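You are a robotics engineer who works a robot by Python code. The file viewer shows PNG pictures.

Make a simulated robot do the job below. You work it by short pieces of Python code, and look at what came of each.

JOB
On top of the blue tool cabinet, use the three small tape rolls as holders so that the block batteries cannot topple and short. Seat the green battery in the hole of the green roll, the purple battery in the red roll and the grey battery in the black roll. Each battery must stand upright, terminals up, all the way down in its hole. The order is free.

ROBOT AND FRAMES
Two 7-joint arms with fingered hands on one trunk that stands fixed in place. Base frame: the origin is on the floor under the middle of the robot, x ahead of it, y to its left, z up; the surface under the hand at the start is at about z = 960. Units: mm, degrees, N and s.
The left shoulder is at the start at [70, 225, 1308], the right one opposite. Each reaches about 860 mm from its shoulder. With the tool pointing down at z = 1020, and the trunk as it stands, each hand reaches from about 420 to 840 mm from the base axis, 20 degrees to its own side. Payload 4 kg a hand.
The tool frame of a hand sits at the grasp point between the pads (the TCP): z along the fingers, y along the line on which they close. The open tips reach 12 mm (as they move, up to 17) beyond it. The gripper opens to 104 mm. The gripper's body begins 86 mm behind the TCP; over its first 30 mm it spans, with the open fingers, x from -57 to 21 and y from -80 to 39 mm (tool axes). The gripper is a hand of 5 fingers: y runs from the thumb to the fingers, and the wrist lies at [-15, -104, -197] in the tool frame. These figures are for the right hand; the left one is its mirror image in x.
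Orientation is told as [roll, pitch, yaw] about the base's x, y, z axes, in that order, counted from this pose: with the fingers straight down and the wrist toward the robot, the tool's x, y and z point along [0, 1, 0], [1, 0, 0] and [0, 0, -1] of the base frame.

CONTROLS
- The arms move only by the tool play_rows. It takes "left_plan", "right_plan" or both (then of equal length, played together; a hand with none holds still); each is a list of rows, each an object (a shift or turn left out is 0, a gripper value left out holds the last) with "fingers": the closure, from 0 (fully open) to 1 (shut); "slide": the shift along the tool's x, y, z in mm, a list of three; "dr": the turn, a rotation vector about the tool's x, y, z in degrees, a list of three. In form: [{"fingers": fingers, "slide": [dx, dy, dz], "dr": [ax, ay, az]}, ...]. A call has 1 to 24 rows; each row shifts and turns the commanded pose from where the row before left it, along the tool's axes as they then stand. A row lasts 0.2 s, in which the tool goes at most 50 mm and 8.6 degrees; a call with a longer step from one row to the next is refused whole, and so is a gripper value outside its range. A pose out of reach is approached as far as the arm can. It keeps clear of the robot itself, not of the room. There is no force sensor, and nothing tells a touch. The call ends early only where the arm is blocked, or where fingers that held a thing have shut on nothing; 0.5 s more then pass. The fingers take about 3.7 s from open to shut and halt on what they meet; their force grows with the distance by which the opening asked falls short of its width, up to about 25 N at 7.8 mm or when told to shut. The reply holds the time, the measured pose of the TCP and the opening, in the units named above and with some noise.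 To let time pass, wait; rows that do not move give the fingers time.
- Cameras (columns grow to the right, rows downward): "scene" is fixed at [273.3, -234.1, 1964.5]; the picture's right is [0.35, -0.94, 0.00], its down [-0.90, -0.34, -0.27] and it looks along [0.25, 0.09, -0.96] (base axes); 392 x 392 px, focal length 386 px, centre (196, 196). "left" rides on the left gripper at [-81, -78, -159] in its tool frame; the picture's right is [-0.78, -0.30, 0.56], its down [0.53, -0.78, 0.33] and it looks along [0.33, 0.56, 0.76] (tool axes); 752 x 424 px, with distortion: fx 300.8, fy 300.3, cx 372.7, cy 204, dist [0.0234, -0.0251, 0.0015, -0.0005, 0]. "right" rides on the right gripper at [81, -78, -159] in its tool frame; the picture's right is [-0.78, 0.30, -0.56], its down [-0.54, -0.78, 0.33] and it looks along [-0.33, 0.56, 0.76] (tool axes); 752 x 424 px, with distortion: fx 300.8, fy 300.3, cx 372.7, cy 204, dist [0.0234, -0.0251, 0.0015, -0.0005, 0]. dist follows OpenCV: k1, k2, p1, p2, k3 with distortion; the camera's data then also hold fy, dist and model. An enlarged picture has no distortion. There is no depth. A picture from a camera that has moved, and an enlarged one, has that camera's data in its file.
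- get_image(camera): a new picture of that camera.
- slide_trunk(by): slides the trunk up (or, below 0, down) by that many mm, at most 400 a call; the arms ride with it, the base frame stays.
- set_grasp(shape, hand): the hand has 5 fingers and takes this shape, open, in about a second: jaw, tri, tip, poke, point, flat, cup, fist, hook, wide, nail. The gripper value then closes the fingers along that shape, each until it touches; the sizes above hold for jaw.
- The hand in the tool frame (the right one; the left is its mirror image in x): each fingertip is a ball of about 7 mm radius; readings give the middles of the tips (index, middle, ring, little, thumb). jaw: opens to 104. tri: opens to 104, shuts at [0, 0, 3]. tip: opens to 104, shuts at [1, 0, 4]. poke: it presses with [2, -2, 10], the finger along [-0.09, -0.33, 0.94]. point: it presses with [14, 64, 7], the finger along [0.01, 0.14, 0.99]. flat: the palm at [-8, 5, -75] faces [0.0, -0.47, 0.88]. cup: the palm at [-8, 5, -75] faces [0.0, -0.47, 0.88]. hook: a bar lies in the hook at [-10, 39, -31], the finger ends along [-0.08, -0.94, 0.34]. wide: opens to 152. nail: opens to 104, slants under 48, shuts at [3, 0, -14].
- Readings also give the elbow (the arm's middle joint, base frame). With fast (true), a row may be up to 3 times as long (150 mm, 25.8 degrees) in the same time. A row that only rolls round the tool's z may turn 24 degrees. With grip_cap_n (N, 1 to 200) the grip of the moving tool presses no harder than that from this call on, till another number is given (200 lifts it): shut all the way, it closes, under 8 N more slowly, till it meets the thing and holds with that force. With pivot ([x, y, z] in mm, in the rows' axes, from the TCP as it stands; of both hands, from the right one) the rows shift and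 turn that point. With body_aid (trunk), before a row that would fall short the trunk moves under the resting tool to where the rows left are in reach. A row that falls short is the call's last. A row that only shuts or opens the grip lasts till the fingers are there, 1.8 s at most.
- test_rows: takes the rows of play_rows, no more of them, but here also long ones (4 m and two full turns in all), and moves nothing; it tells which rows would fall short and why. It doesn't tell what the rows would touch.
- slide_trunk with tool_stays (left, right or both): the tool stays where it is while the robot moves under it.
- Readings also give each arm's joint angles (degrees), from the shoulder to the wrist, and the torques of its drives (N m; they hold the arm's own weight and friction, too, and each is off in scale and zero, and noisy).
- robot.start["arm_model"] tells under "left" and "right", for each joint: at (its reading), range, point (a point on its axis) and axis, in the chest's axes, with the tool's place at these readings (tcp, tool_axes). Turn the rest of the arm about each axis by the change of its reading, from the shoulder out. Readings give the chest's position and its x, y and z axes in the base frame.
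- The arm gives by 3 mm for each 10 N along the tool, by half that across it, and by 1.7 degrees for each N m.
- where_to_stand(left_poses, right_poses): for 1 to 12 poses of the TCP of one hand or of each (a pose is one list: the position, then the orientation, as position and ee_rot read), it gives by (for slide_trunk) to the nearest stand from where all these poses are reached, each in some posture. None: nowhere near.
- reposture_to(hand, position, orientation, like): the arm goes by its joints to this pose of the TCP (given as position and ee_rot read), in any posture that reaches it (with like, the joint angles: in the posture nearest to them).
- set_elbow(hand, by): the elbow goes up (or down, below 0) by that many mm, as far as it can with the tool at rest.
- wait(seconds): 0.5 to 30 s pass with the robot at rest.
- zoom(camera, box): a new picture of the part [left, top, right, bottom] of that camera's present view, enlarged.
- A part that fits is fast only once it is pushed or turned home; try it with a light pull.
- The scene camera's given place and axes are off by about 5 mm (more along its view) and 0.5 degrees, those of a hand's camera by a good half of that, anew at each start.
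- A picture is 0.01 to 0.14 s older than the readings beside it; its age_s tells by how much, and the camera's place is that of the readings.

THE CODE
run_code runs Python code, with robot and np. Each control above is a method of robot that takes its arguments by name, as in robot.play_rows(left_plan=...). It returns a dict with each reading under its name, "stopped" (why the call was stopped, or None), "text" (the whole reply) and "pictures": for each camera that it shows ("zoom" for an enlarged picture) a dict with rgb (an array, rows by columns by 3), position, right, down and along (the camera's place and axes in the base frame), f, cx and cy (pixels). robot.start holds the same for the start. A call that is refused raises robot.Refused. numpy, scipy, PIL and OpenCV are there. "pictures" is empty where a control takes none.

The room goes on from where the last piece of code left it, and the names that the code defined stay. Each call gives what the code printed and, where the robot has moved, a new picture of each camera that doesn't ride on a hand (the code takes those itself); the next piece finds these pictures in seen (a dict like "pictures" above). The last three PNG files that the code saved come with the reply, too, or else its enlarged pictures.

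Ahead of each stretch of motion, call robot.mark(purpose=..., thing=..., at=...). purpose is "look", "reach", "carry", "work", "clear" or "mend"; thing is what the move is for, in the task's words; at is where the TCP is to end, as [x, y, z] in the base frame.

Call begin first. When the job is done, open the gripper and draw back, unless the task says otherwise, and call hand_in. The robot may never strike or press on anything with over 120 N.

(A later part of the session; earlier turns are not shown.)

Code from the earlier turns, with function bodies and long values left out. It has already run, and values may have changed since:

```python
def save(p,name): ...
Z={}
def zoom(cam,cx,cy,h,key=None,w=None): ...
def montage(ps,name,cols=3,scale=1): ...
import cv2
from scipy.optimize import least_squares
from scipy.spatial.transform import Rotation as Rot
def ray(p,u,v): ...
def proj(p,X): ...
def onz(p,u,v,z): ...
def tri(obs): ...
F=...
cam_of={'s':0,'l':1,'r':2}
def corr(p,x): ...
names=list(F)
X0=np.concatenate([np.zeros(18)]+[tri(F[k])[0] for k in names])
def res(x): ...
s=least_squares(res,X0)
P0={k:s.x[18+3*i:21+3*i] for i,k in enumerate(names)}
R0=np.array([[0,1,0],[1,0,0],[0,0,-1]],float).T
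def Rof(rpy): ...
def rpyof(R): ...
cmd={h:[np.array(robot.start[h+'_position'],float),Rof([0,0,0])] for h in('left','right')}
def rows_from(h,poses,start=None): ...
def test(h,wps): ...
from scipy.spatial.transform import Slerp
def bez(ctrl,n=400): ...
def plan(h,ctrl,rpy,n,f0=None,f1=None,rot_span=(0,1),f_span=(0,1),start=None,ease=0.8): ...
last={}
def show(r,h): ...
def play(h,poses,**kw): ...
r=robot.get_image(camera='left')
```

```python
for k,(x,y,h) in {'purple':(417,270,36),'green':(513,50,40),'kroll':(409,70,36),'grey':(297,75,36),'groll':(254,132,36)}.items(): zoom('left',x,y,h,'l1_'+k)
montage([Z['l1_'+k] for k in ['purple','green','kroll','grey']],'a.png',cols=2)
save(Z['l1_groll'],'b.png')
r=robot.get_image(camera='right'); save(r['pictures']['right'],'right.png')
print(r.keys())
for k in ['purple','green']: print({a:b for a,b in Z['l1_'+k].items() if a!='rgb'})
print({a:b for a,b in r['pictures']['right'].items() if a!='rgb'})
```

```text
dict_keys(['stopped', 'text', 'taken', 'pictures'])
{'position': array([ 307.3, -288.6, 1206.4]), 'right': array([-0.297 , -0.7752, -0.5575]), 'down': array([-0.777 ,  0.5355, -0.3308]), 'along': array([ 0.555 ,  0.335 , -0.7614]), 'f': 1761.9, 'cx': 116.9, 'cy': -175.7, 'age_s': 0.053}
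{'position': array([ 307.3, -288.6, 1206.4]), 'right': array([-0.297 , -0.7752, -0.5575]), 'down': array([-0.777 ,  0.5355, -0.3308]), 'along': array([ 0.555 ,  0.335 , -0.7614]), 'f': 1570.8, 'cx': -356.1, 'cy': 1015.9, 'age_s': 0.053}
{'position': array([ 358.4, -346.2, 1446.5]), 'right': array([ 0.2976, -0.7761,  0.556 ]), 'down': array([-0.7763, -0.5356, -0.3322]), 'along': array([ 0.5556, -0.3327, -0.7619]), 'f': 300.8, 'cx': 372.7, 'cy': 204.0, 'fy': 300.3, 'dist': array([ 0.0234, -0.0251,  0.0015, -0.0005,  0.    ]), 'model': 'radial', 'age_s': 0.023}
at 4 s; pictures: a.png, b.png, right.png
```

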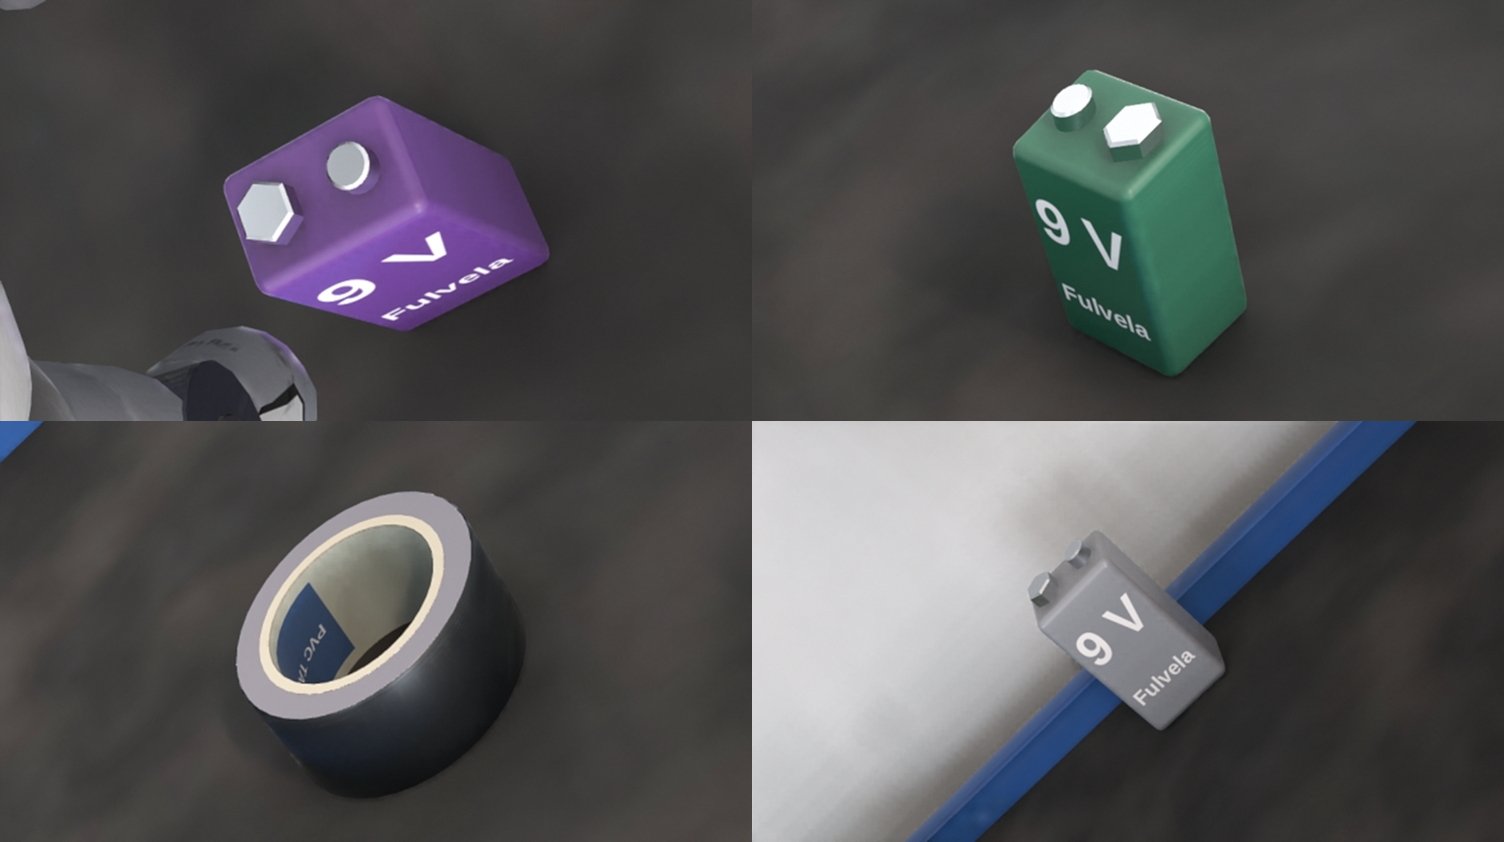

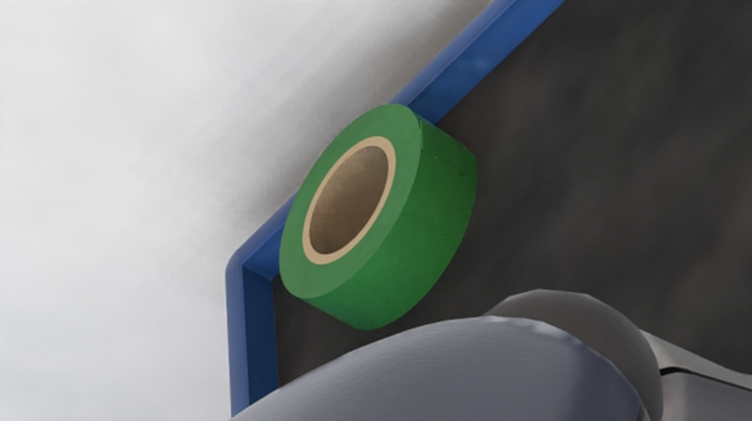

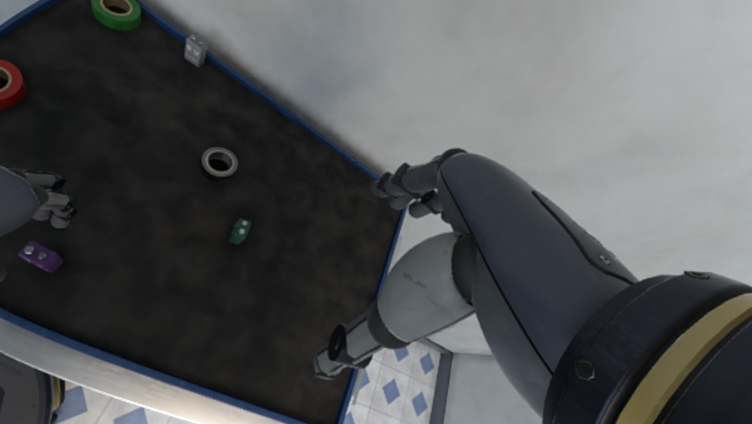

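```python
from scipy.ndimage import map_coordinates, gaussian_filter
def view_of(k): return k.split('_')[0]
def cam_corr(p,x):
    A=np.stack([p['right'],p['down'],p['along']],1); U,_,Vt=np.linalg.svd(A); A=U@Vt
    B=A@Rot.from_rotvec(np.radians(x[3:6])).as_matrix()
    return {'position':p['position']+A@x[:3],'right':B[:,0],'down':B[:,1],'along':B[:,2],'f':p['f'],'cx':p['cx'],'cy':p['cy']}
PAR={'m_s':np.zeros(6),'m_l':np.zeros(6),'m_r':np.zeros(6),'z0':np.array([956.]),
     'dim':np.array([26.5,17.5,45.,1.8,48.5,6.4])}
PRI={'m_s':(np.zeros(6),np.array([5,5,8,.5,.5,.5])),'m_l':(np.zeros(6),np.array([2.5,2.5,3,.3,.3,.3])),'m_r':(np.zeros(6),np.array([2.5,2.5,3,.3,.3,.3])),
     'dim':(PAR['dim'].copy(),np.array([1,1,2,.5,2,.5]))}
def CAM(k,P=None):
    P=P or PAR; v=view_of(k); x=P['m_'+v[0]]
    if v[0]!='s':
        if 'v_'+v not in PAR:
            PAR['v_'+v]=np.zeros(6); PRI['v_'+v]=(np.zeros(6),np.array([.4,.4,.4,.06,.06,.06])); P['v_'+v]=PAR['v_'+v]
        x=x+P['v_'+v]
    return cam_corr(Z[k],x)
for n,a in [('grey','grey'),('purple','pur'),('green','grn')]:
    h,rr=P0[a+'_hex'],P0[a+'_rnd']; PAR[n]=np.array([*((h+rr)/2)[:2],np.degrees(np.arctan2(*(h-rr)[[1,0]]))])
for n in('groll','rroll','kroll'): PAR[n]=np.array([*P0[n],17.2,20.3])
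def bpose(n,P=None):
    P=P or PAR; b=P[n]
    if len(b)==3: return np.array([b[0],b[1],P['z0'][0]]),Rot.from_euler('z',b[2],degrees=True).as_matrix()
    return b[:3],Rot.from_euler('xy',b[3:5],degrees=True).as_matrix()@Rot.from_euler('z',b[5],degrees=True).as_matrix()
def term(n,s,P=None):
    P=P or PAR; c,R=bpose(n,P); d=P['dim']; return c+R@np.array([s*d[5],0,d[4]])
SG=np.array([[a,b,c] for a in(-1,1) for b in(-1,1) for c in(-1,1)],float)
ED=[(i,j) for i in range(8) for j in range(i+1,8) if np.abs(SG[i]-SG[j]).sum()==2]
def corners(n,P=None):
    P=P or PAR; c,R=bpose(n,P); d=P['dim']; return c+(SG*(d[:3]/2-d[3])+[0,0,d[2]/2])@R.T
def rays(c,uv):
    d=c['along']+np.outer((uv[:,0]-c['cx'])/c['f'],c['right'])+np.outer((uv[:,1]-c['cy'])/c['f'],c['down'])
    return d/np.linalg.norm(d,axis=1)[:,None]
OBS={}
def r_obs(key,o,P):
    kind,k,n=key[:3]; c=CAM(k,P)
    if kind=='t': return (proj(c,term(n,key[3],P))-o)/1.2
    if kind=='c':
        m=P[n]; d=rays(c,o); X=c['position']+d*((m[2]-c['position'][2])/d[:,2])[:,None]
        e=X[:,:2]-m[:2]; e/=np.linalg.norm(e,axis=1)[:,None]
        Y=np.c_[m[:2]+e*m[key[3]],np.full(len(e),m[2])]; a=proj(c,Y); t=proj(c,Y+0.1*np.c_[-e[:,1],e[:,0],0*e[:,0]])-a; t/=np.linalg.norm(t,axis=1)[:,None]
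        r=(o-a)[:,0]*t[:,1]-(o-a)[:,1]*t[:,0]
    if kind=='b':
        K=corners(n,P)-c['position']; d=rays(c,o)
        Q=K[None]-(d@K.T)[:,:,None]*d[:,None,:]
        I,J=np.array(ED).T; A=Q[:,I];B=Q[:,J]-A
        t=np.clip(-(A*B).sum(-1)/((B*B).sum(-1)+1e-9),0,1)
        r=(np.linalg.norm(A+t[...,None]*B,axis=-1).min(1)-P['dim'][3])*c['f']/(K.mean(0)@c['along'])
    r=r/(1+(r/1.5)**2)**0.4
    return r*np.sqrt(10/max(len(r),10))/0.7
def solve(free=None,keys=None,verbose=True):
    keys=keys or list(OBS)
    for k in keys: CAM(k[1])
    free=free or list(PAR)
    sz=[len(PAR[f]) for f in free]; off=np.r_[0,np.cumsum(sz)]
    def un(x):
        P=dict(PAR)
        for f,a,b in zip(free,off[:-1],off[1:]): P[f]=x[a:b]
        return P
    def dep(key,f): 
        v=view_of(key[1]); return f in('m_'+v[0],'v_'+v,key[2]) or (f in('z0','dim') and key[0]!='c')
    pf=[f for f in free if f in PRI]
    def fun(x):
        P=un(x); return np.concatenate([r_obs(k,OBS[k],P) for k in keys]+[(P[f]-PRI[f][0])/PRI[f][1] for f in pf])
    def jac(x):
        P=un(x); base=[r_obs(k,OBS[k],P) for k in keys]; ro=np.r_[0,np.cumsum([len(b) for b in base]+[len(PAR[f]) for f in pf])]
        Jm=np.zeros((ro[-1],len(x)))
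        for f,a,b in zip(free,off[:-1],off[1:]):
            for j in range(a,b):
                y=x.copy(); y[j]+=1e-4; Q=un(y)
                for i,k in enumerate(keys):
                    if dep(k,f): Jm[ro[i]:ro[i+1],j]=(r_obs(k,OBS[k],Q)-base[i])/1e-4
                if f in pf: Jm[ro[len(keys)+pf.index(f)]+j-a,j]=1/PRI[f][1][j-a]
        return Jm
    x0=np.concatenate([PAR[f] for f in free])
    s=least_squares(lambda d:fun(x0+d),np.zeros(len(x0)),jac=lambda d:jac(x0+d),max_nfev=40)
    PAR.update(un(x0+s.x)); sd=np.sqrt(np.diag(np.linalg.pinv(s.jac.T@s.jac)))
    if verbose:
        print('cost',round(s.cost,1))
        for f,a,b in zip(free,off[:-1],off[1:]): print(' ',f,PAR[f].round(2),'+-',sd[a:b].round(2))
def search(k,pts,nrm,w,mode=None,thr=4):
    im=gaussian_filter(np.asarray(Z[k]['rgb'],float),(0.8,0.8,0)); s=np.arange(-w,w+.01,0.25)
    U=pts[:,None,:]+s[None,:,None]*nrm[:,None,:]-0.5
    V=np.stack([map_coordinates(im[...,c],[U[...,1],U[...,0]],order=3,mode='nearest') for c in range(3)],-1)
    G=np.gradient(V,0.25,axis=1)
    g=np.linalg.norm(G,axis=-1) if mode is None else G@np.array(mode,float)
    j=g.argmax(1); H,W=im.shape[:2]
    ok=(g.max(1)>thr)&(j>0)&(j<len(s)-1)&(pts[:,0]>w)&(pts[:,0]<W-w)&(pts[:,1]>w)&(pts[:,1]<H-w)
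    return (pts+s[j][:,None]*nrm)[ok]
def circ(n,i,c,N=72,z=None):
    m=PAR[n]; a=np.linspace(0,2*np.pi,N,endpoint=False)
    return proj(c,np.c_[m[0]+m[i]*np.cos(a),m[1]+m[i]*np.sin(a),np.full(N,m[2] if z is None else z)])
def normals(p):
    t=np.roll(p,-1,0)-np.roll(p,1,0); n=np.c_[t[:,1],-t[:,0]]; n/=np.linalg.norm(n,axis=1)[:,None]
    return n*np.sign(((p-p.mean(0))*n).sum(1))[:,None]
SPH=np.random.RandomState(0).randn(600,3); SPH/=np.linalg.norm(SPH,axis=1)[:,None]
def sil(n,c,N=100):
    X=(corners(n)[:,None]+SPH[None]*PAR['dim'][3]).reshape(-1,3); h=cv2.convexHull(proj(c,X).astype(np.float32))[:,0].astype(float)
    h=np.r_[h,h[:1]]; s=np.r_[0,np.cumsum(np.linalg.norm(np.diff(h,axis=0),axis=1))]; u=np.linspace(0,s[-1],N,endpoint=False)
    return np.c_[np.interp(u,s,h[:,0]),np.interp(u,s,h[:,1])]
MASK={}
def unmasked(k,n,o):
    for poly in MASK.get(k,[])+MASK.get((k,n),[]):
        o=o[np.array([cv2.pointPolygonTest(np.array(poly,np.float32),(float(a),float(b)),True)<-3 for a,b in o],bool)]
    return o
def get_c(k,n,w=4):
    c=CAM(k)
    for i in(3,4):
        p=circ(n,i,c); mode=[.58,.58,.58] if i==3 else {'groll':[-1,0,0],'rroll':[0,-1,0],'kroll':[-.7,-.7,0]}[n[:5]]
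        OBS[('c',k,n,i)]=unmasked(k,n,search(k,p,normals(p),w,mode))
def get_b(k,n,w=4,mode=None,thr=3):
    p=sil(n,CAM(k)); OBS[('b',k,n)]=unmasked(k,n,search(k,p,normals(p),w,mode,thr))
def set_t(k,n,hx,rd):
    if hx is not None: OBS[('t',k,n,1)]=np.array(hx,float)
    if rd is not None: OBS[('t',k,n,-1)]=np.array(rd,float)
def overlay(k,ns):
    im=np.ascontiguousarray(np.asarray(Z[k]['rgb']).astype(np.uint8)); c=CAM(k)
    I=lambda p:np.round((p-0.5)*16).astype(np.int32)
    for n in ns:
        if 'roll' in n:
            for i in(3,4): cv2.polylines(im,[I(circ(n,i,c))],True,(0,255,255),1,cv2.LINE_AA,4)
        else:
            cv2.polylines(im,[I(sil(n,c,300))],True,(255,255,0),1,cv2.LINE_AA,4)
            for s in(1,-1): cv2.circle(im,tuple(int(v) for v in I(proj(c,term(n,s)))),32,(255,0,0),-1,cv2.LINE_AA,4)
    for key,o in OBS.items():
        if key[1]==k and key[0]!='t':
            for p in o: cv2.circle(im,tuple(int(v) for v in I(p)),16,(255,0,255),-1,cv2.LINE_AA,4)
    return {'rgb':im}
for n,a in [('grey','grey'),('purple','pur'),('green','grn')]:
    for (k,u,v),(_,u2,v2) in zip(F[a+'_hex'],F[a+'_rnd']): set_t(k,n,(u,v),(u2,v2))
set_t('l1_purple','purple',(266,212),(348.5,166)); set_t('l1_green','green',(1132-752,125),(1072-752,101)); set_t('l1_grey','grey',(1039-752,586-421),(1076-752,551-421))
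np.set_printoptions(suppress=True,linewidth=160)
for k in OBS: CAM(k[1])
solve([f for f in PAR if 'roll' not in f])
RC={'groll':F['groll']+[('l1_groll',349,200)],'rroll':F['rroll'],'kroll':F['kroll']+[('l1_kroll',352,604-421)]}
for n,o in RC.items():
    s=least_squares(lambda X:np.r_[np.concatenate([proj(CAM(k),X)-[u,v] for k,u,v in o]),(X[2]-PAR['z0'][0]-20)/2],PAR[n][:3]); PAR[n][:3]=s.x; print(n,s.x,s.fun.round(1))
```

```text
cost 4.2
  m_s [ 2.72  0.67  6.35 -0.21  0.42 -0.07] +- [4.17 3.84 2.69 0.24 0.26 0.15]
  m_l [-0.58  0.93  0.27 -0.09  0.03 -0.33] +- [1.93 1.97 2.06 0.17 0.13 0.12]
  m_r [ 0.78 -0.21 -0.49  0.04  0.03  0.02] +- [1.99 1.79 2.11 0.16 0.24 0.15]
  z0 [959.62] +- [2.99]
  dim [26.5 17.5 45.   1.8 48.5  6.4] +- [1.   1.   2.   0.5  2.   0.06]
  grey [ 750.44 -147.48   91.51] +- [2.34 2.44 1.28]
  purple [ 386.93 -207.13   89.55] +- [2.02 2.09 0.69]
  green [ 516.87 -364.49 -167.61] +- [2.05 2.18 0.82]
  v_l [-0.01 -0.09 -0.03  0.01  0.   -0.01] +- [0.4  0.39 0.4  0.06 0.06 0.06]
  v_r [ 0.02 -0.01 -0.01  0.    0.    0.  ] +- [0.4  0.4  0.4  0.06 0.06 0.06]
  v_l1 [-0.01  0.12  0.04 -0.02 -0.   -0.  ] +- [0.4  0.38 0.39 0.06 0.06 0.06]
groll [735.42694661 -28.0222066  981.53577338] [ 0.   0.7 -2.2 -0.4 -0.7  3.  -1.5 -1.4  1. ]
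rroll [530.96391592 -24.10304349 982.37224841] [ 1.4  0.  -0.7  0.9  1.4]
kroll [ 597.58783448 -284.66726136  985.64644492] [-0.   0.5  1.7  0.4 -0.9  1.   3. ]
at 4 s; pictures: none, as the robot has not moved
```

```python
RK=[(k,n) for n,o in RC.items() for k,_,_ in o]
BK=sorted({(k[1],k[2]) for k in OBS if k[0]=='t'})
for w in(8,3):
    for k,n in RK: get_c(k,n,w)
    for k,n in BK: get_b(k,n,w)
    solve(verbose=(w==3))
montage([overlay(k,[k.split('_')[1]]) for k in['l1_purple','l1_green','l1_kroll','l_rroll']],'a.png',cols=2)
montage([overlay(k,[k.split('_')[1]]) for k in['l1_grey','l_groll','r_purple','r_kroll']],'b.png',cols=2)
```

```text
cost 30.2
  m_s [ 2.03 -1.44  6.91 -0.38  0.48  0.02] +- [2.29 2.32 2.29 0.11 0.11 0.1 ]
  m_l [-0.73  1.69 -0.    0.04  0.17 -0.26] +- [1.76 1.76 2.01 0.1  0.07 0.09]
  m_r [ 1.42  0.06  0.17 -0.06 -0.08  0.07] +- [1.78 1.72 1.99 0.09 0.11 0.1 ]
  z0 [961.4] +- [2.15]
  dim [25.97 17.01 43.92  2.02 46.75  6.41] +- [0.11 0.1  0.19 0.16 0.17 0.06]
  grey [ 749.36 -148.68   90.61] +- [2.07 1.92 0.46]
  purple [ 386.45 -207.39   88.97] +- [1.85 1.77 0.26]
  green [ 515.98 -365.   -167.57] +- [1.87 1.82 0.32]
  groll [735.25 -29.1  980.49  17.23  20.34] +- [2.1  1.94 2.13 0.05 0.06]
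  rroll [530.99 -24.02 980.26  17.23  20.32] +- [1.97 1.85 2.15 0.05 0.05]
  kroll [ 596.59 -285.24  986.32   17.33   19.46] +- [1.91 1.83 2.12 0.05 0.05]
  v_l [-0.06 -0.06 -0.15  0.04 -0.    0.03] +- [0.39 0.38 0.35 0.05 0.06 0.05]
  v_r [ 0.04  0.    0.   -0.   -0.    0.  ] +- [0.4  0.4  0.4  0.06 0.06 0.06]
  v_l1 [ 0.04  0.11  0.15 -0.03  0.01 -0.04] +- [0.39 0.38 0.34 0.05 0.06 0.05]
at 4 s; pictures: a.png, b.png
```

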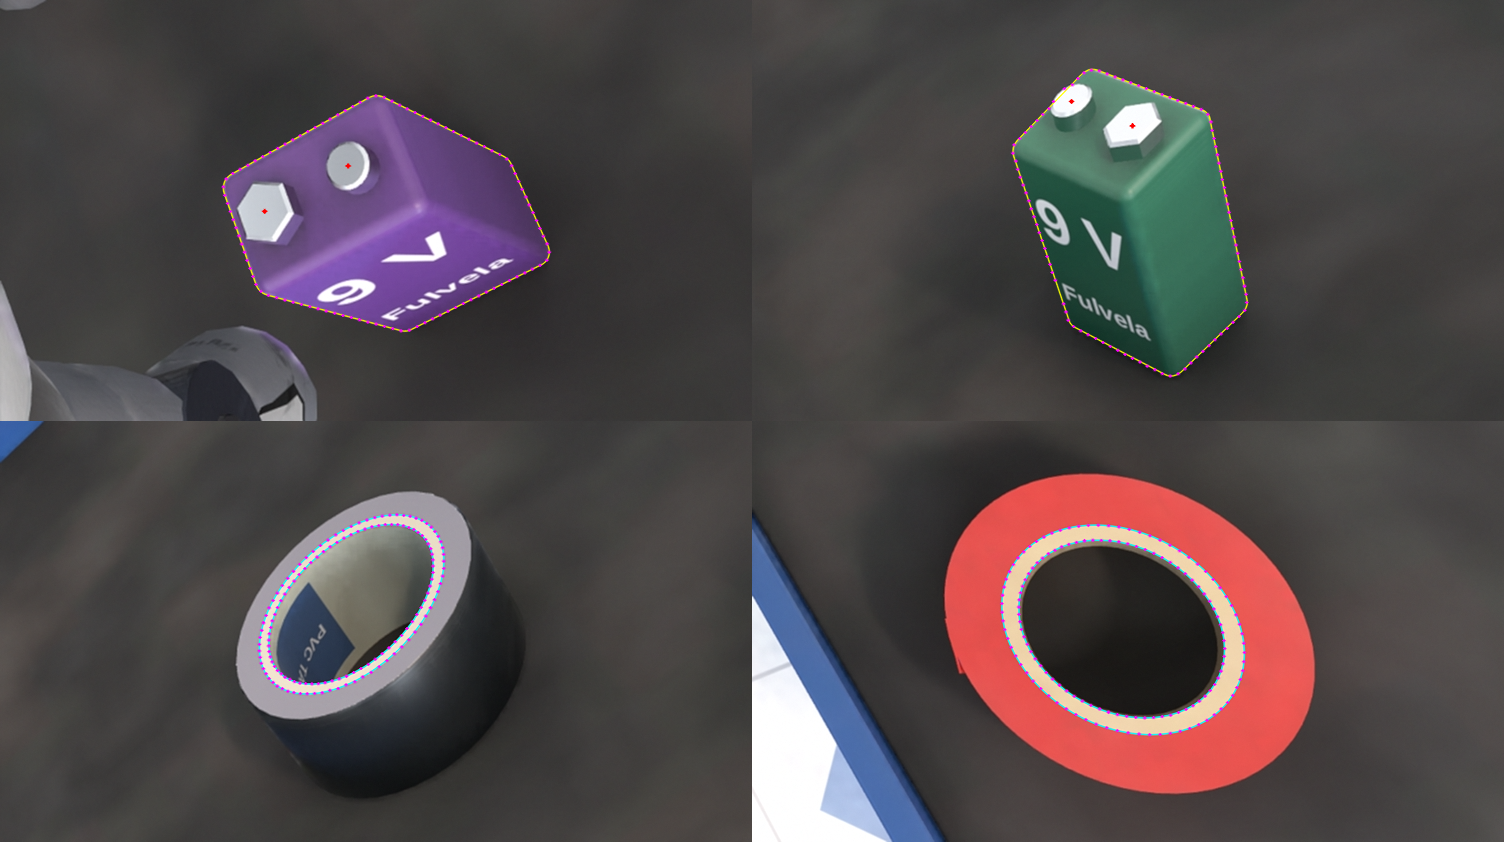

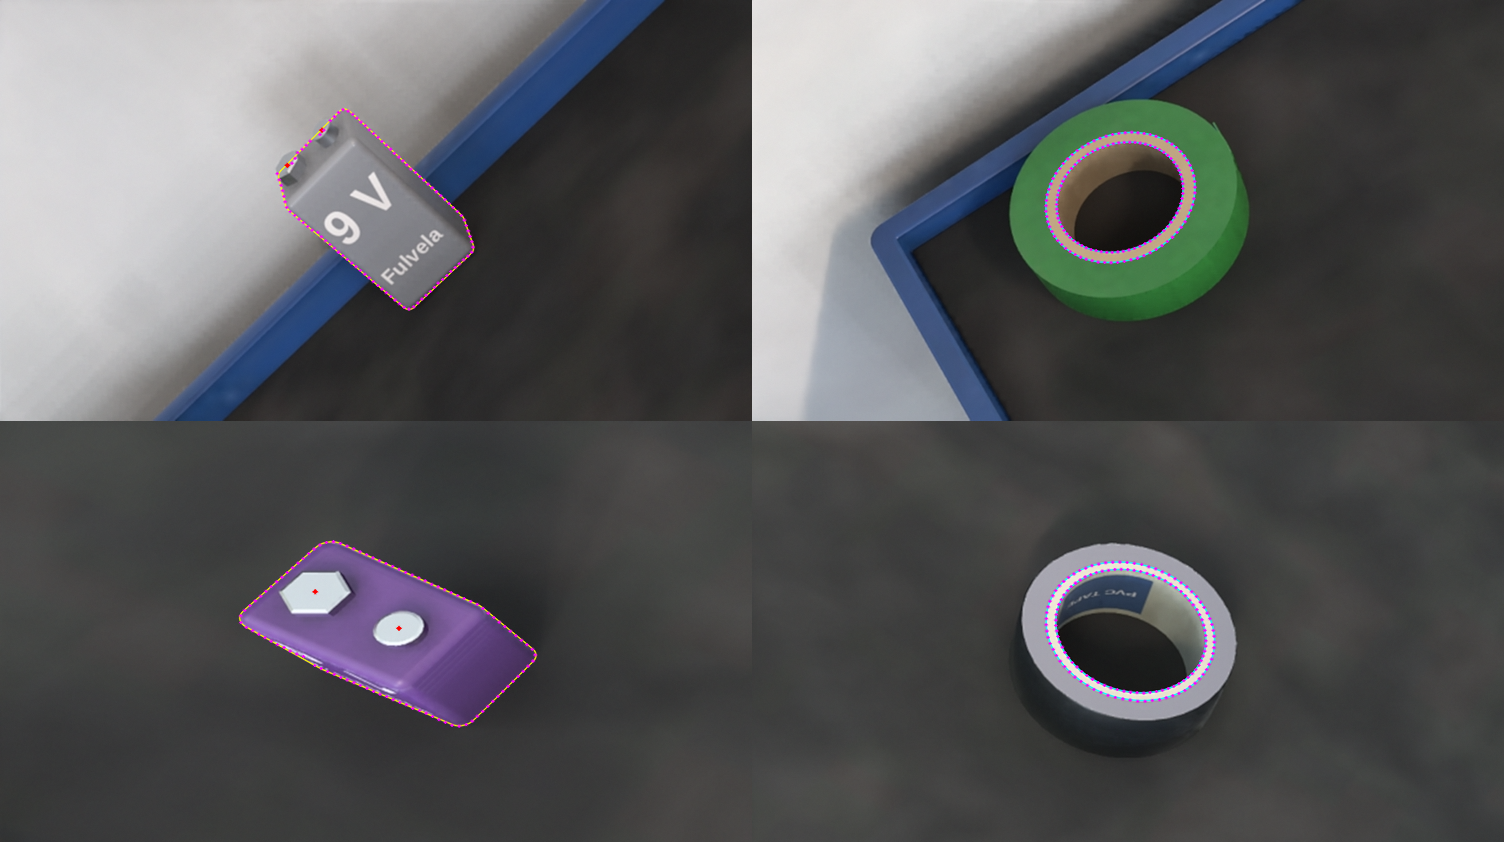

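```python
def tips_world(r,h):
    return np.array(r[h+'_position'])+np.array(r[h+'_fingertips'])@Rof(r[h+'_ee_rot']).T
def ov_tips(k,r,h,ns=[]):
    im=overlay(k,ns)['rgb']; c=CAM(k)
    for i in(0,1,4):
        X=tips_world(r,h)[i]; hh=cv2.convexHull(proj(c,X+7*SPH).astype(np.float32))
        cv2.polylines(im,[np.round(hh*16-8).astype(np.int32)],True,(0,255,0),1,cv2.LINE_AA,4)
    return {'rgb':im}
zoom('left',370,255,75,'l1_tips'); zoom('right',65,225,60,'r_tips')
montage([ov_tips('l1_tips',last['left'],'left')],'a.png',cols=1,scale=1.8)
montage([ov_tips('r_tips',last['left'],'left')],'b.png',cols=1,scale=1.8)
```

```text
at 4 s; pictures: a.png, b.png
```

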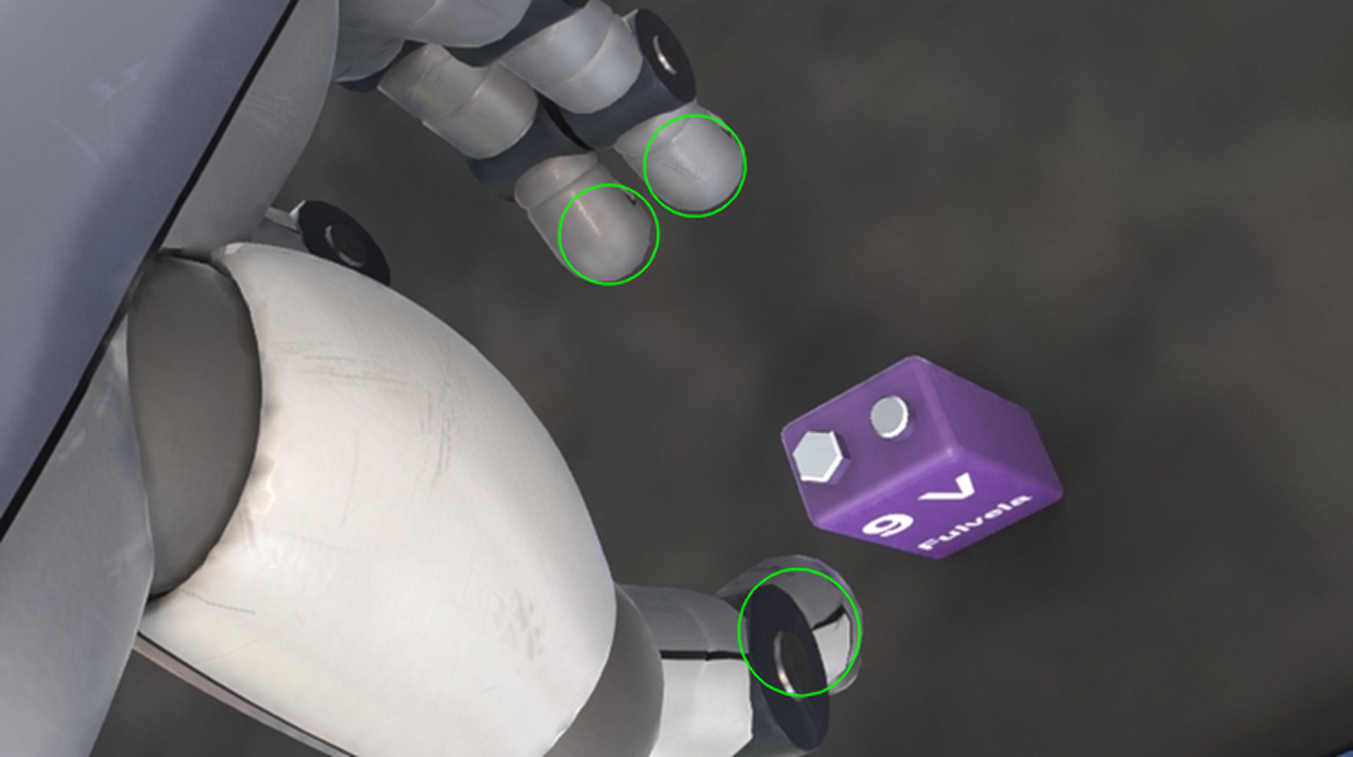

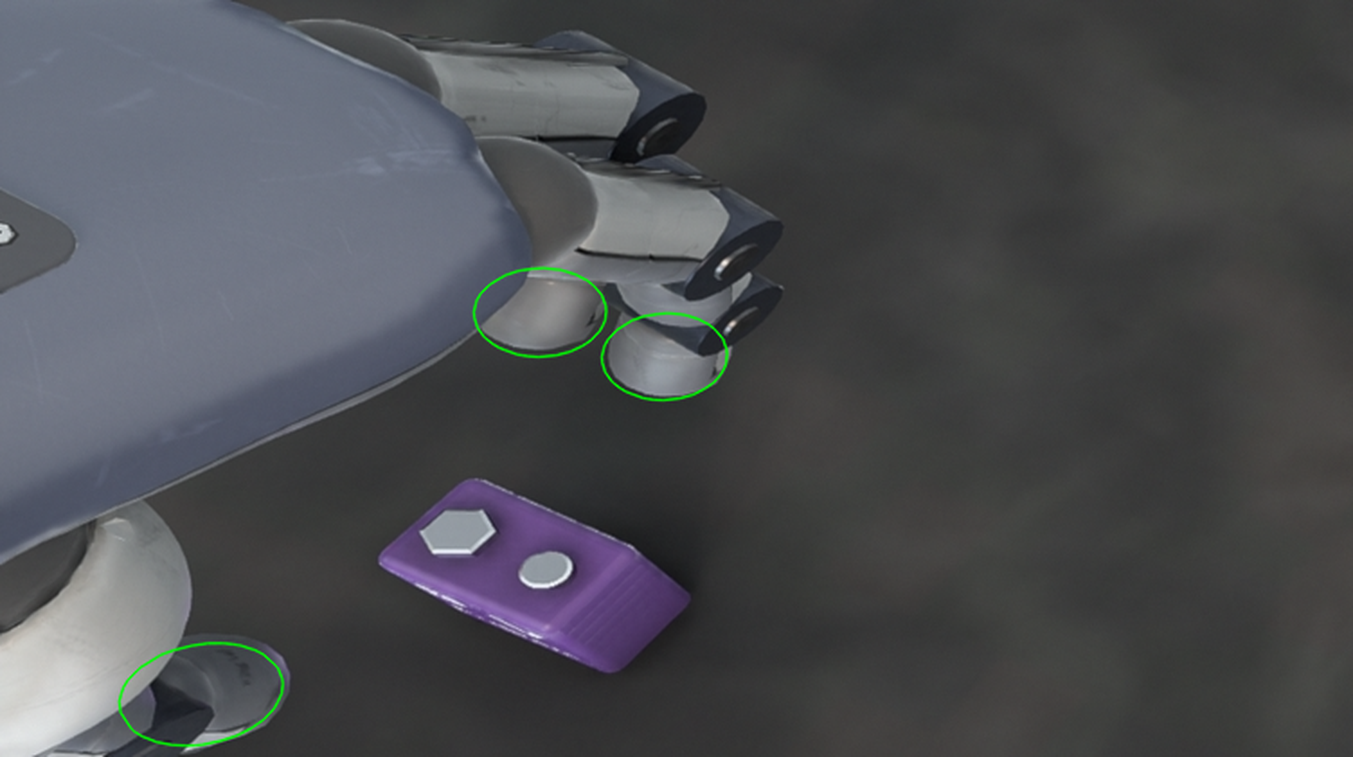

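```python
c=CAM('r_tips')
for nm,(u,v),y in [('idx PIP',(782,228),-222),('idx DIP',(784,292),-221),('mid PIP',(706,103),-206)]:
    o,d=ray(c,u/1.8,v/1.8); X=o+d*(y-o[1])/d[1]; print(nm,(X-last['left']['left_position']).round(1))
robot.mark(purpose='reach',thing='purple battery',at=[386,-208,1000])
ps=plan('left',[[387.3,-207.9,998.1]],[0,-0.2,-1],5,0.5,0.68)
r=play('left',ps,grip_cap_n=10)
zoom('left',370,255,60,'l2_purple'); zoom('right',55,245,45,'r_tips2')
montage([ov_tips('l2_purple',r,'left',['purple']),ov_tips('r_tips2',r,'left',['purple'])],'a.png',cols=2)
print(tips_world(r,'left').round(1))
```

```text
idx PIP [ 52.4 -15.   25.9]
idx DIP [ 48.6 -14.    2.1]
mid PIP [61.7  1.  35.1]
rows 5 max step 13.5 0.3
stopped: None clock 5.7
  position [386.9, -206.5, 998.7]
  ee_rot [0.3, -0.2, -1.0]
  opening 33.4
  fingertips [[-7.4, 23.9, 4.6], [9.0, 24.3, 4.3], [24.5, -6.8, -55.9], [36.6, -7.4, -61.7], [-0.5, -23.3, 2.3]]
  joint angles [69.1, -17.0, -95.1, 90.2, 33.9, -101.4, 102.7]
  joint torques [13.96, -4.79, 5.96, 1.65, -0.57, -0.08, -0.03]
  elbow [357.5, 109.9, 1197.3]
  chest [-1.2, 0.9, 1306.0]  cmd [ 387.3 -207.9  998.1] [ 0.  -0.2 -1. ]
[[ 410.7 -214.3  994.1]
 [ 411.4 -197.9  994.5]
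 [ 380.3 -182.2 1054.7]
 [ 379.9 -170.1 1060.6]
 [ 363.6 -206.6  996.3]]
at 6 s; pictures: scene, a.png
```

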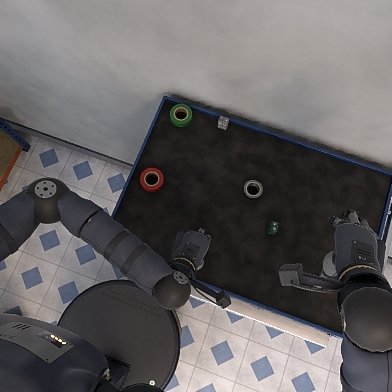

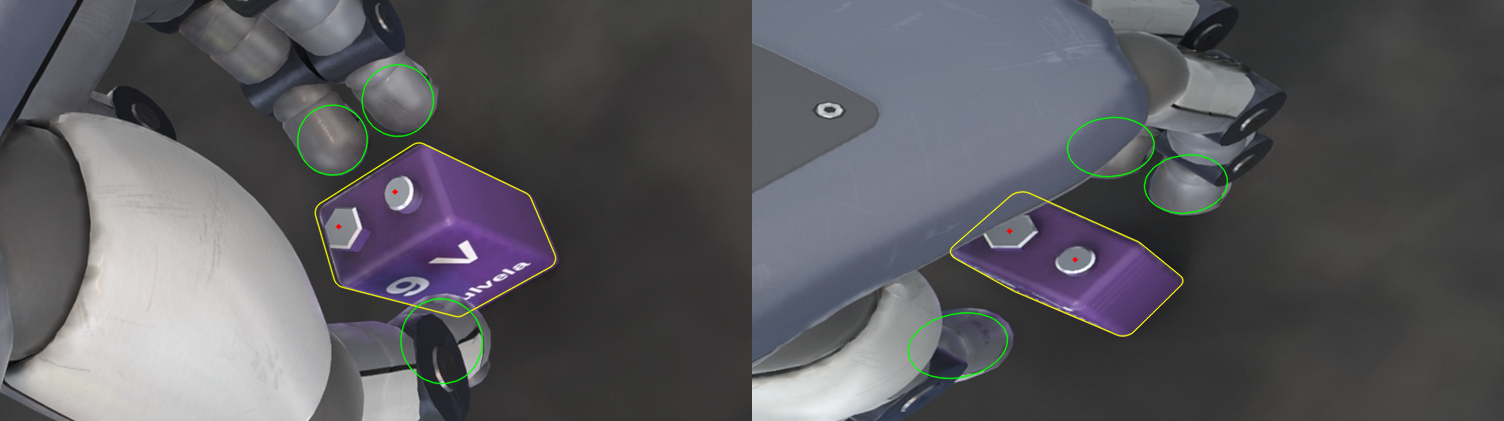

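```python
p=cmd['left'][0]+[-1.0,-1.2,0.6]; Rr=cmd['left'][1]
r=play('left',[(p,Rr,0.73),(p,Rr,1.0)],grip_cap_n=10)
zoom('left',370,255,60,'l3_purple'); zoom('right',55,245,45,'r_tips3')
montage([ov_tips('l3_purple',r,'left',['purple']),ov_tips('r_tips3',r,'left',['purple'])],'a.png',cols=2)
print(tips_world(r,'left').round(1)); print(r['text'])
```

```text
rows 2 max step 1.7 0.0
stopped: None clock 7.6
  position [384.7, -208.1, 999.5]
  ee_rot [0.3, -0.2, -0.9]
  opening 12.4
  fingertips [[-8.7, 12.8, 4.2], [7.6, 13.5, 3.8], [25.0, -6.8, -61.4], [35.1, -6.3, -66.0], [0.1, -14.0, 2.4]]
  joint angles [69.1, -17.2, -95.0, 90.1, 34.0, -101.5, 102.8]
  joint torques [14.19, -4.32, 6.45, 1.27, -0.53, -0.15, 0.05]
  elbow [359.0, 108.7, 1194.6]
  chest [-1.4, 0.8, 1306.0]  cmd [ 386.3 -209.1  998.7] [ 0.  -0.2 -1. ]
[[ 397.4 -217.   995.3]
 [ 398.3 -200.7  995.8]
 [ 378.1 -183.3 1061. ]
 [ 378.7 -173.2 1065.7]
 [ 370.7 -207.8  997.1]]
clock: 7.6
left_position: [384.7, -208.1, 999.5]
left_ee_rot: [0.3, -0.2, -0.9]
left_opening: 12.4
left_shape: tri
left_fingertips: [[-8.7, 12.8, 4.2], [7.6, 13.5, 3.8], [25.0, -6.8, -61.4], [35.1, -6.3, -66.0], [0.1, -14.0, 2.4]]
left_joint angles: [69.1, -17.2, -95.0, 90.1, 34.0, -101.5, 102.8]
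left_joint torques: [14.19, -4.32, 6.45, 1.27, -0.53, -0.15, 0.05]
left_elbow: [359.0, 108.7, 1194.6]
right_position: [436.5, -428.3, 1286.9]
right_ee_rot: [0.0, 0.0, 0.0]
right_opening: 103.5
right_shape: jaw
right_fingertips: [[5.7, 58.2, 2.9], [-10.3, 58.4, 4.4], [-28.5, 59.1, -0.4], [-43.0, 57.3, -18.5], [-0.1, -58.4, 1.4]]
right_joint angles: [45.9, 84.3, -8.0, 113.8, 85.2, -93.1, 24.5]
right_joint torques: [9.7, 13.12, 6.73, 0.0, -0.19, 0.97, -0.02]
right_elbow: [110.2, -551.0, 1295.4]
left joints allow a turn about the tool's z of: [160.0, 0.0]
trunk travel left (down, up): [-803.0, 137.0]
chest position: [-1.4, 0.8, 1306.0]
chest axes: [[1.0, 0.0, -0.0001], [0.0, 1.0, 0.0003], [0.0001, -0.0003, 1.0]]
at 8 s; pictures: scene, a.png
```

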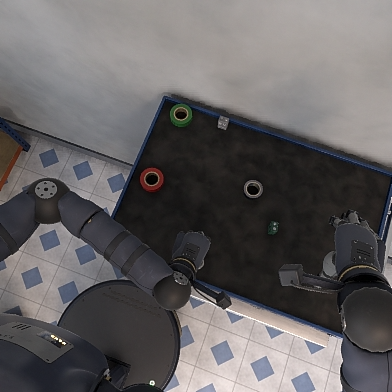

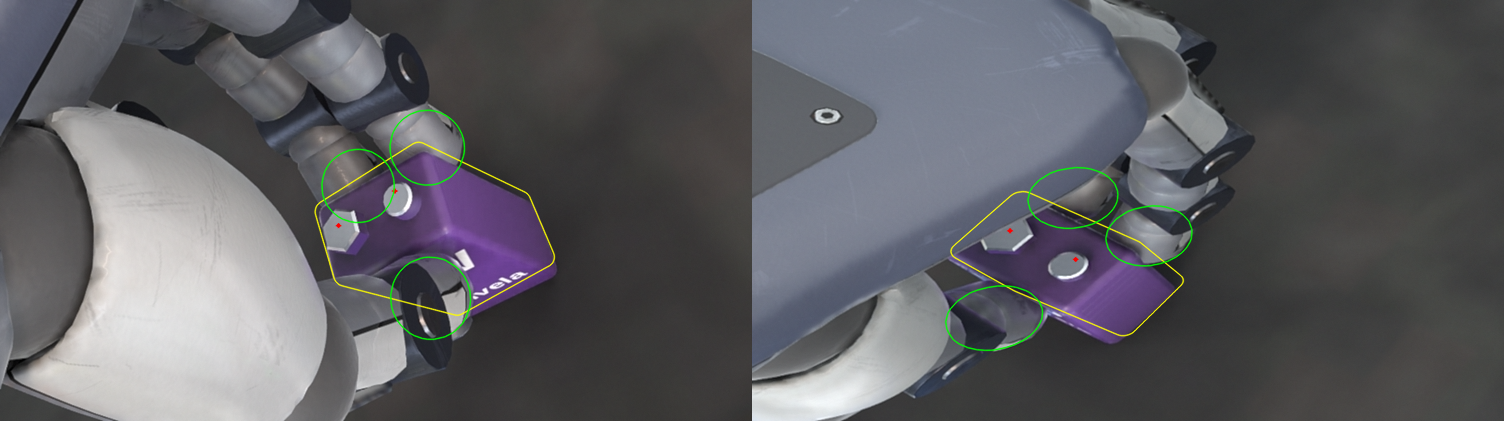

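```python
def newb(n,c,R=None,yaw=None):
    if R is not None:
        # R = Ry*Rx*Rz
        e=Rot.from_matrix(R).as_euler('zxy',degrees=True); PAR[n]=np.array([*c,e[1],e[2],e[0]])
    else: PAR[n]=np.array([*c,0,0,yaw],float)
    PRI[n]=(PAR[n].copy(),np.array([5,5,5,8,8,8.]))
newb('purple3',[385,-207.4,961.4],yaw=89)
set_t('l3_purple','purple3',None,(398,199)); set_t('r_tips3','purple3',None,(1068-752,265))
MASK['l3_purple']=[[(0,100),(250,130),(322,200),(340,275),(400,258),(450,255),(478,290),(478,421),(0,421)]]
MASK['r_tips3']=[[(0,0),(400,0),(400,150),(205,258),(215,290),(290,290),(300,320),(250,421),(0,421)]]
for w in(8,3):
    get_b('l3_purple','purple3',w,[0.3,-1,0.8],1.5); get_b('r_tips3','purple3',w,[0.3,-1,0.8],1.5)
    solve(['purple3'],[k for k in OBS if k[2]=='purple3'])
montage([overlay('l3_purple',['purple3']),overlay('r_tips3',['purple3'])],'a.png',cols=2)
c=CAM('r_tips3')
for nm,(u,v),y in [('idx PIP',(1254-752,140),-224),('mid PIP',(1216-752,52),-207)]:
    o,d=ray(c,u,v); X=o+d*(y-o[1])/d[1]; print(nm,(X-last['left']['left_position']).round(1))
```

```text
cost 20.2
  purple3 [ 386.14 -209.26  960.66   -2.67   -1.84   92.76] +- [0.14 1.66 0.51 1.8  0.37 0.67]
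cost 4.6
  purple3 [ 386.4  -209.83  960.77   -3.26   -2.38   93.11] +- [0.14 1.8  0.52 1.95 0.37 0.69]
idx PIP [ 37.6 -15.9  16.8]
mid PIP [50.5  1.1 22. ]
at 8 s; pictures: a.png
```

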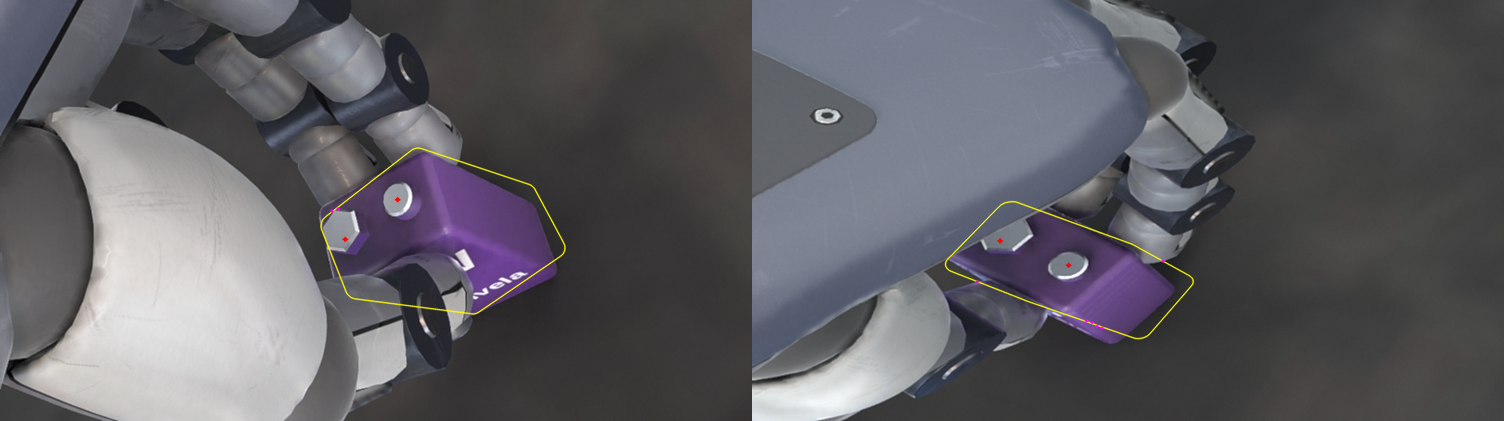

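```python
PM=[-0.4,0.8,-0.7]
newb('purple3',[385,-207.4,961.4],yaw=89)
for w in(8,3):
    get_b('l3_purple','purple3',w,PM,1.5); get_b('r_tips3','purple3',w,PM,1.5)
    solve(['purple3'],[k for k in OBS if k[2]=='purple3'])
montage([overlay('l3_purple',['purple3']),overlay('r_tips3',['purple3'])],'a.png',cols=2)
```

```text
cost 10.0
  purple3 [ 384.57 -207.13  961.25    0.15    0.7    85.75] +- [0.09 0.1  0.24 0.22 0.18 0.44]
cost 4.8
  purple3 [ 384.56 -207.1   961.2     0.13    0.77   85.83] +- [0.09 0.1  0.23 0.21 0.16 0.41]
at 8 s; pictures: a.png
```

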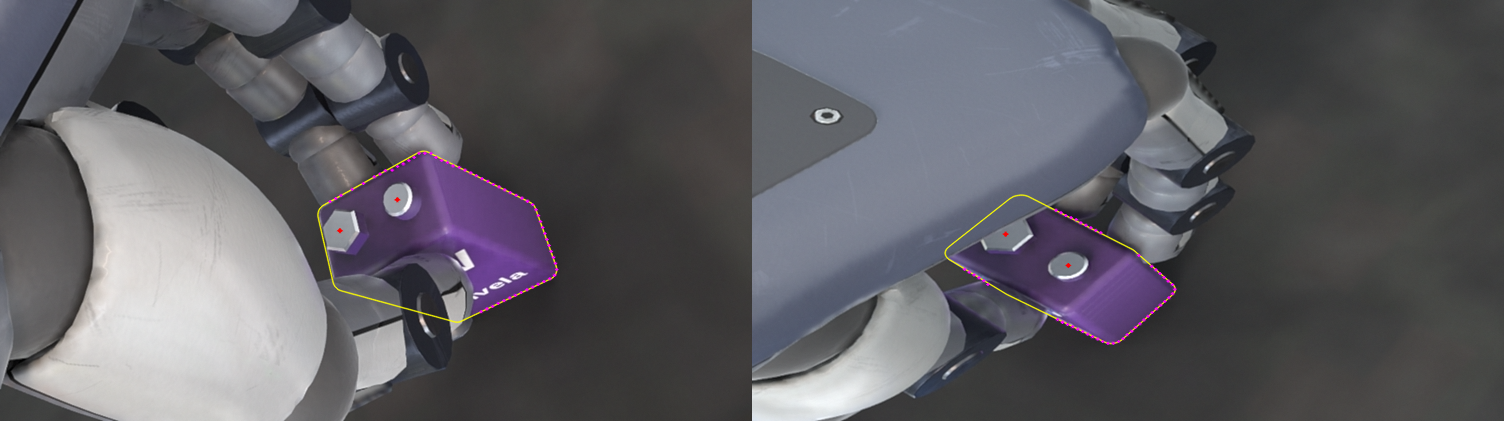

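```python
def in_cam(n,k):
    c=CAM(k); A=np.stack([c['right'],c['down'],c['along']],1); p,R=bpose(n); return A.T@(p-c['position']),A.T@R
def from_cam(pr,k):
    c=CAM(k); A=np.stack([c['right'],c['down'],c['along']],1); return c['position']+A@pr[0],A@pr[1]
held=in_cam('purple3','l3_purple')
robot.mark(purpose='carry',thing='purple battery',at=[531,-25,999])
s=cmd['left'][0]; e=np.array([532,-25.5,1028])
r=play('left',plan('left',[s+[0,0,70],e+[0,0,35],e],None,12))
zoom('left',395,262,65,'l4_purple'); zoom('right',45,80,45,'r_p4'); zoom('scene',151,178,22,'s_p4')
newb('purple4',*from_cam(held,'l4_purple')); print(PAR['purple4'])
montage([overlay(k,['purple4','rroll']) for k in['l4_purple','r_p4','s_p4']],'a.png',cols=2)
```

```text
rows 12 max step 31.7 0.0
stopped: None clock 10.4
  position [531.9, -24.0, 1027.8]
  ee_rot [0.3, -0.2, -1.0]
  opening 12.4
  fingertips [[-8.1, 13.2, 3.7], [8.2, 13.8, 3.1], [25.5, -3.6, -65.0], [37.4, -5.6, -69.4], [-1.3, -14.1, 2.5]]
  joint angles [76.0, 16.6, -88.9, 102.2, 39.3, -86.9, 85.4]
  joint torques [18.58, -0.41, 6.71, 1.25, -0.7, 0.09, 0.07]
  elbow [382.2, 300.1, 1231.2]
  chest [0.1, -1.9, 1306.4]  cmd [ 532.   -25.5 1028. ] [ 0.  -0.2 -1. ]
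[529.39435394 -21.95186689 990.53287244   0.20260455   0.67888583  85.75978044]
at 10 s; pictures: scene, a.png
```

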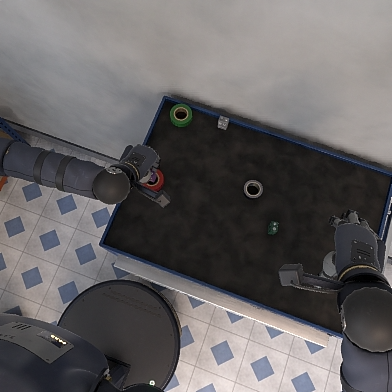

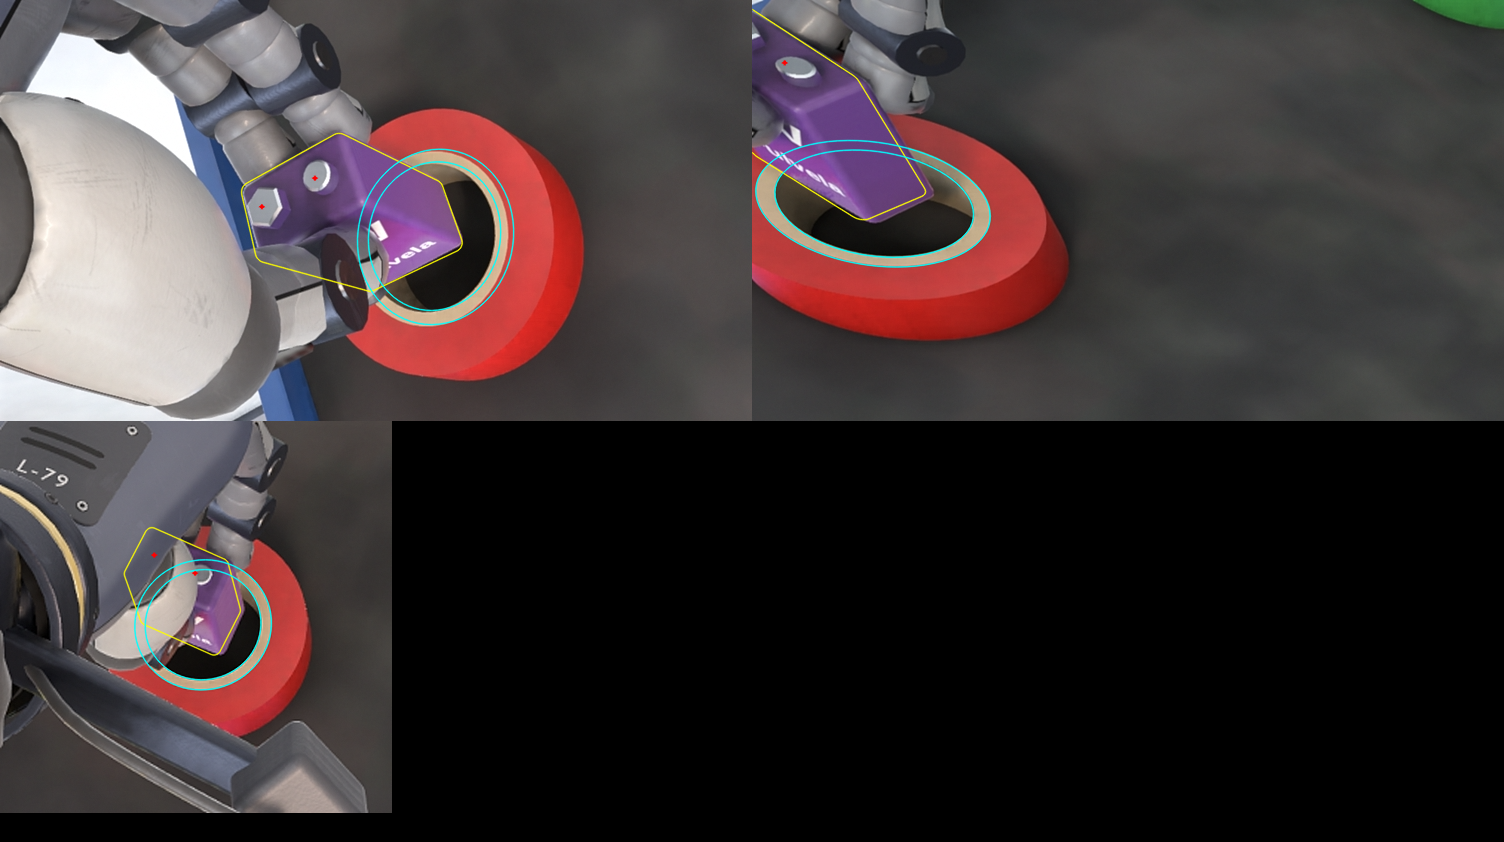

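```python
print(Z['l3_purple']['position'],Z['l4_purple']['position'],Z['r_p4']['position'])
zoom('left',395,262,65,'l4_purple'); zoom('right',45,80,45,'r4_p'); zoom('scene',151,178,22,'s_p4')
print(Z['l4_purple']['position'],Z['r4_p']['position'])
for k in['l4_purple','r4_p']: CAM(k); PRI['v_'+view_of(k)]=(np.zeros(6),np.array([.8,.8,.8,.08,.08,.08]))
MASK['l4_purple']=[[(0,80),(200,110),(248,190),(256,248),(330,230),(370,228),(390,260),(388,290),(365,335),(0,421)]]
MASK[('l4_purple','rroll')]=[[(240,185),(340,130),(447,180),(466,246),(375,295),(255,262)]]
MASK['r4_p']=[[(0,85),(32,110),(30,135),(0,152)]]
MASK[('r4_p','rroll')]=[[(0,10),(115,80),(186,195),(120,228),(0,160)]]
MASK['s_p4']=[[(0,0),(250,0),(190,115),(198,170),(190,205),(165,250),(140,262),(0,260)]]
MASK[('s_p4','rroll')]=[[(150,105),(200,95),(255,115),(245,150),(248,192),(222,238),(130,205)]]
set_t('l4_purple','purple4',None,(317,176)); set_t('r4_p','purple4',None,(796-752,68))
for w in(9,5,3):
    for k in['l4_purple','r4_p','s_p4']: get_b(k,'purple4',w,None if w<4 else [0.3,0.5,-0.8],2); get_c(k,'rroll',w)
    solve(['purple4','v_l4','v_r4'],[k for k in OBS if k[1] in('l4_purple','r4_p','s_p4')],verbose=w==3)
print(PAR['rroll']); print(held[0],in_cam('purple4','l4_purple')[0])
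montage([overlay(k,['purple4','rroll']) for k in['l4_purple','r4_p','s_p4']],'a.png',cols=2)
```

```text
[ 305.8 -289.  1158.2] [ 450.2 -104.  1187.3] [ 358.6 -346.1 1446.4]
[ 450.2 -104.  1187.3] [ 358.6 -346.1 1446.4]
cost 7.8
  purple4 [529.86 -23.05 989.66   0.57   0.29  88.11] +- [0.13 0.13 0.35 0.23 0.18 0.46]
  v_l4 [ 0.94 -0.55 -0.56  0.01  0.05 -0.  ] +- [0.29 0.29 0.43 0.07 0.07 0.08]
  v_r4 [-0.39  0.08  0.19  0.01  0.01 -0.01] +- [0.6  0.57 0.61 0.07 0.06 0.06]
[530.99355497 -24.01959105 980.25633932  17.23129599  20.32067356]
[ 23.16785143  48.50718969 220.68363959] [ 23.2358441   48.40585735 221.82060334]
at 10 s; pictures: a.png
```

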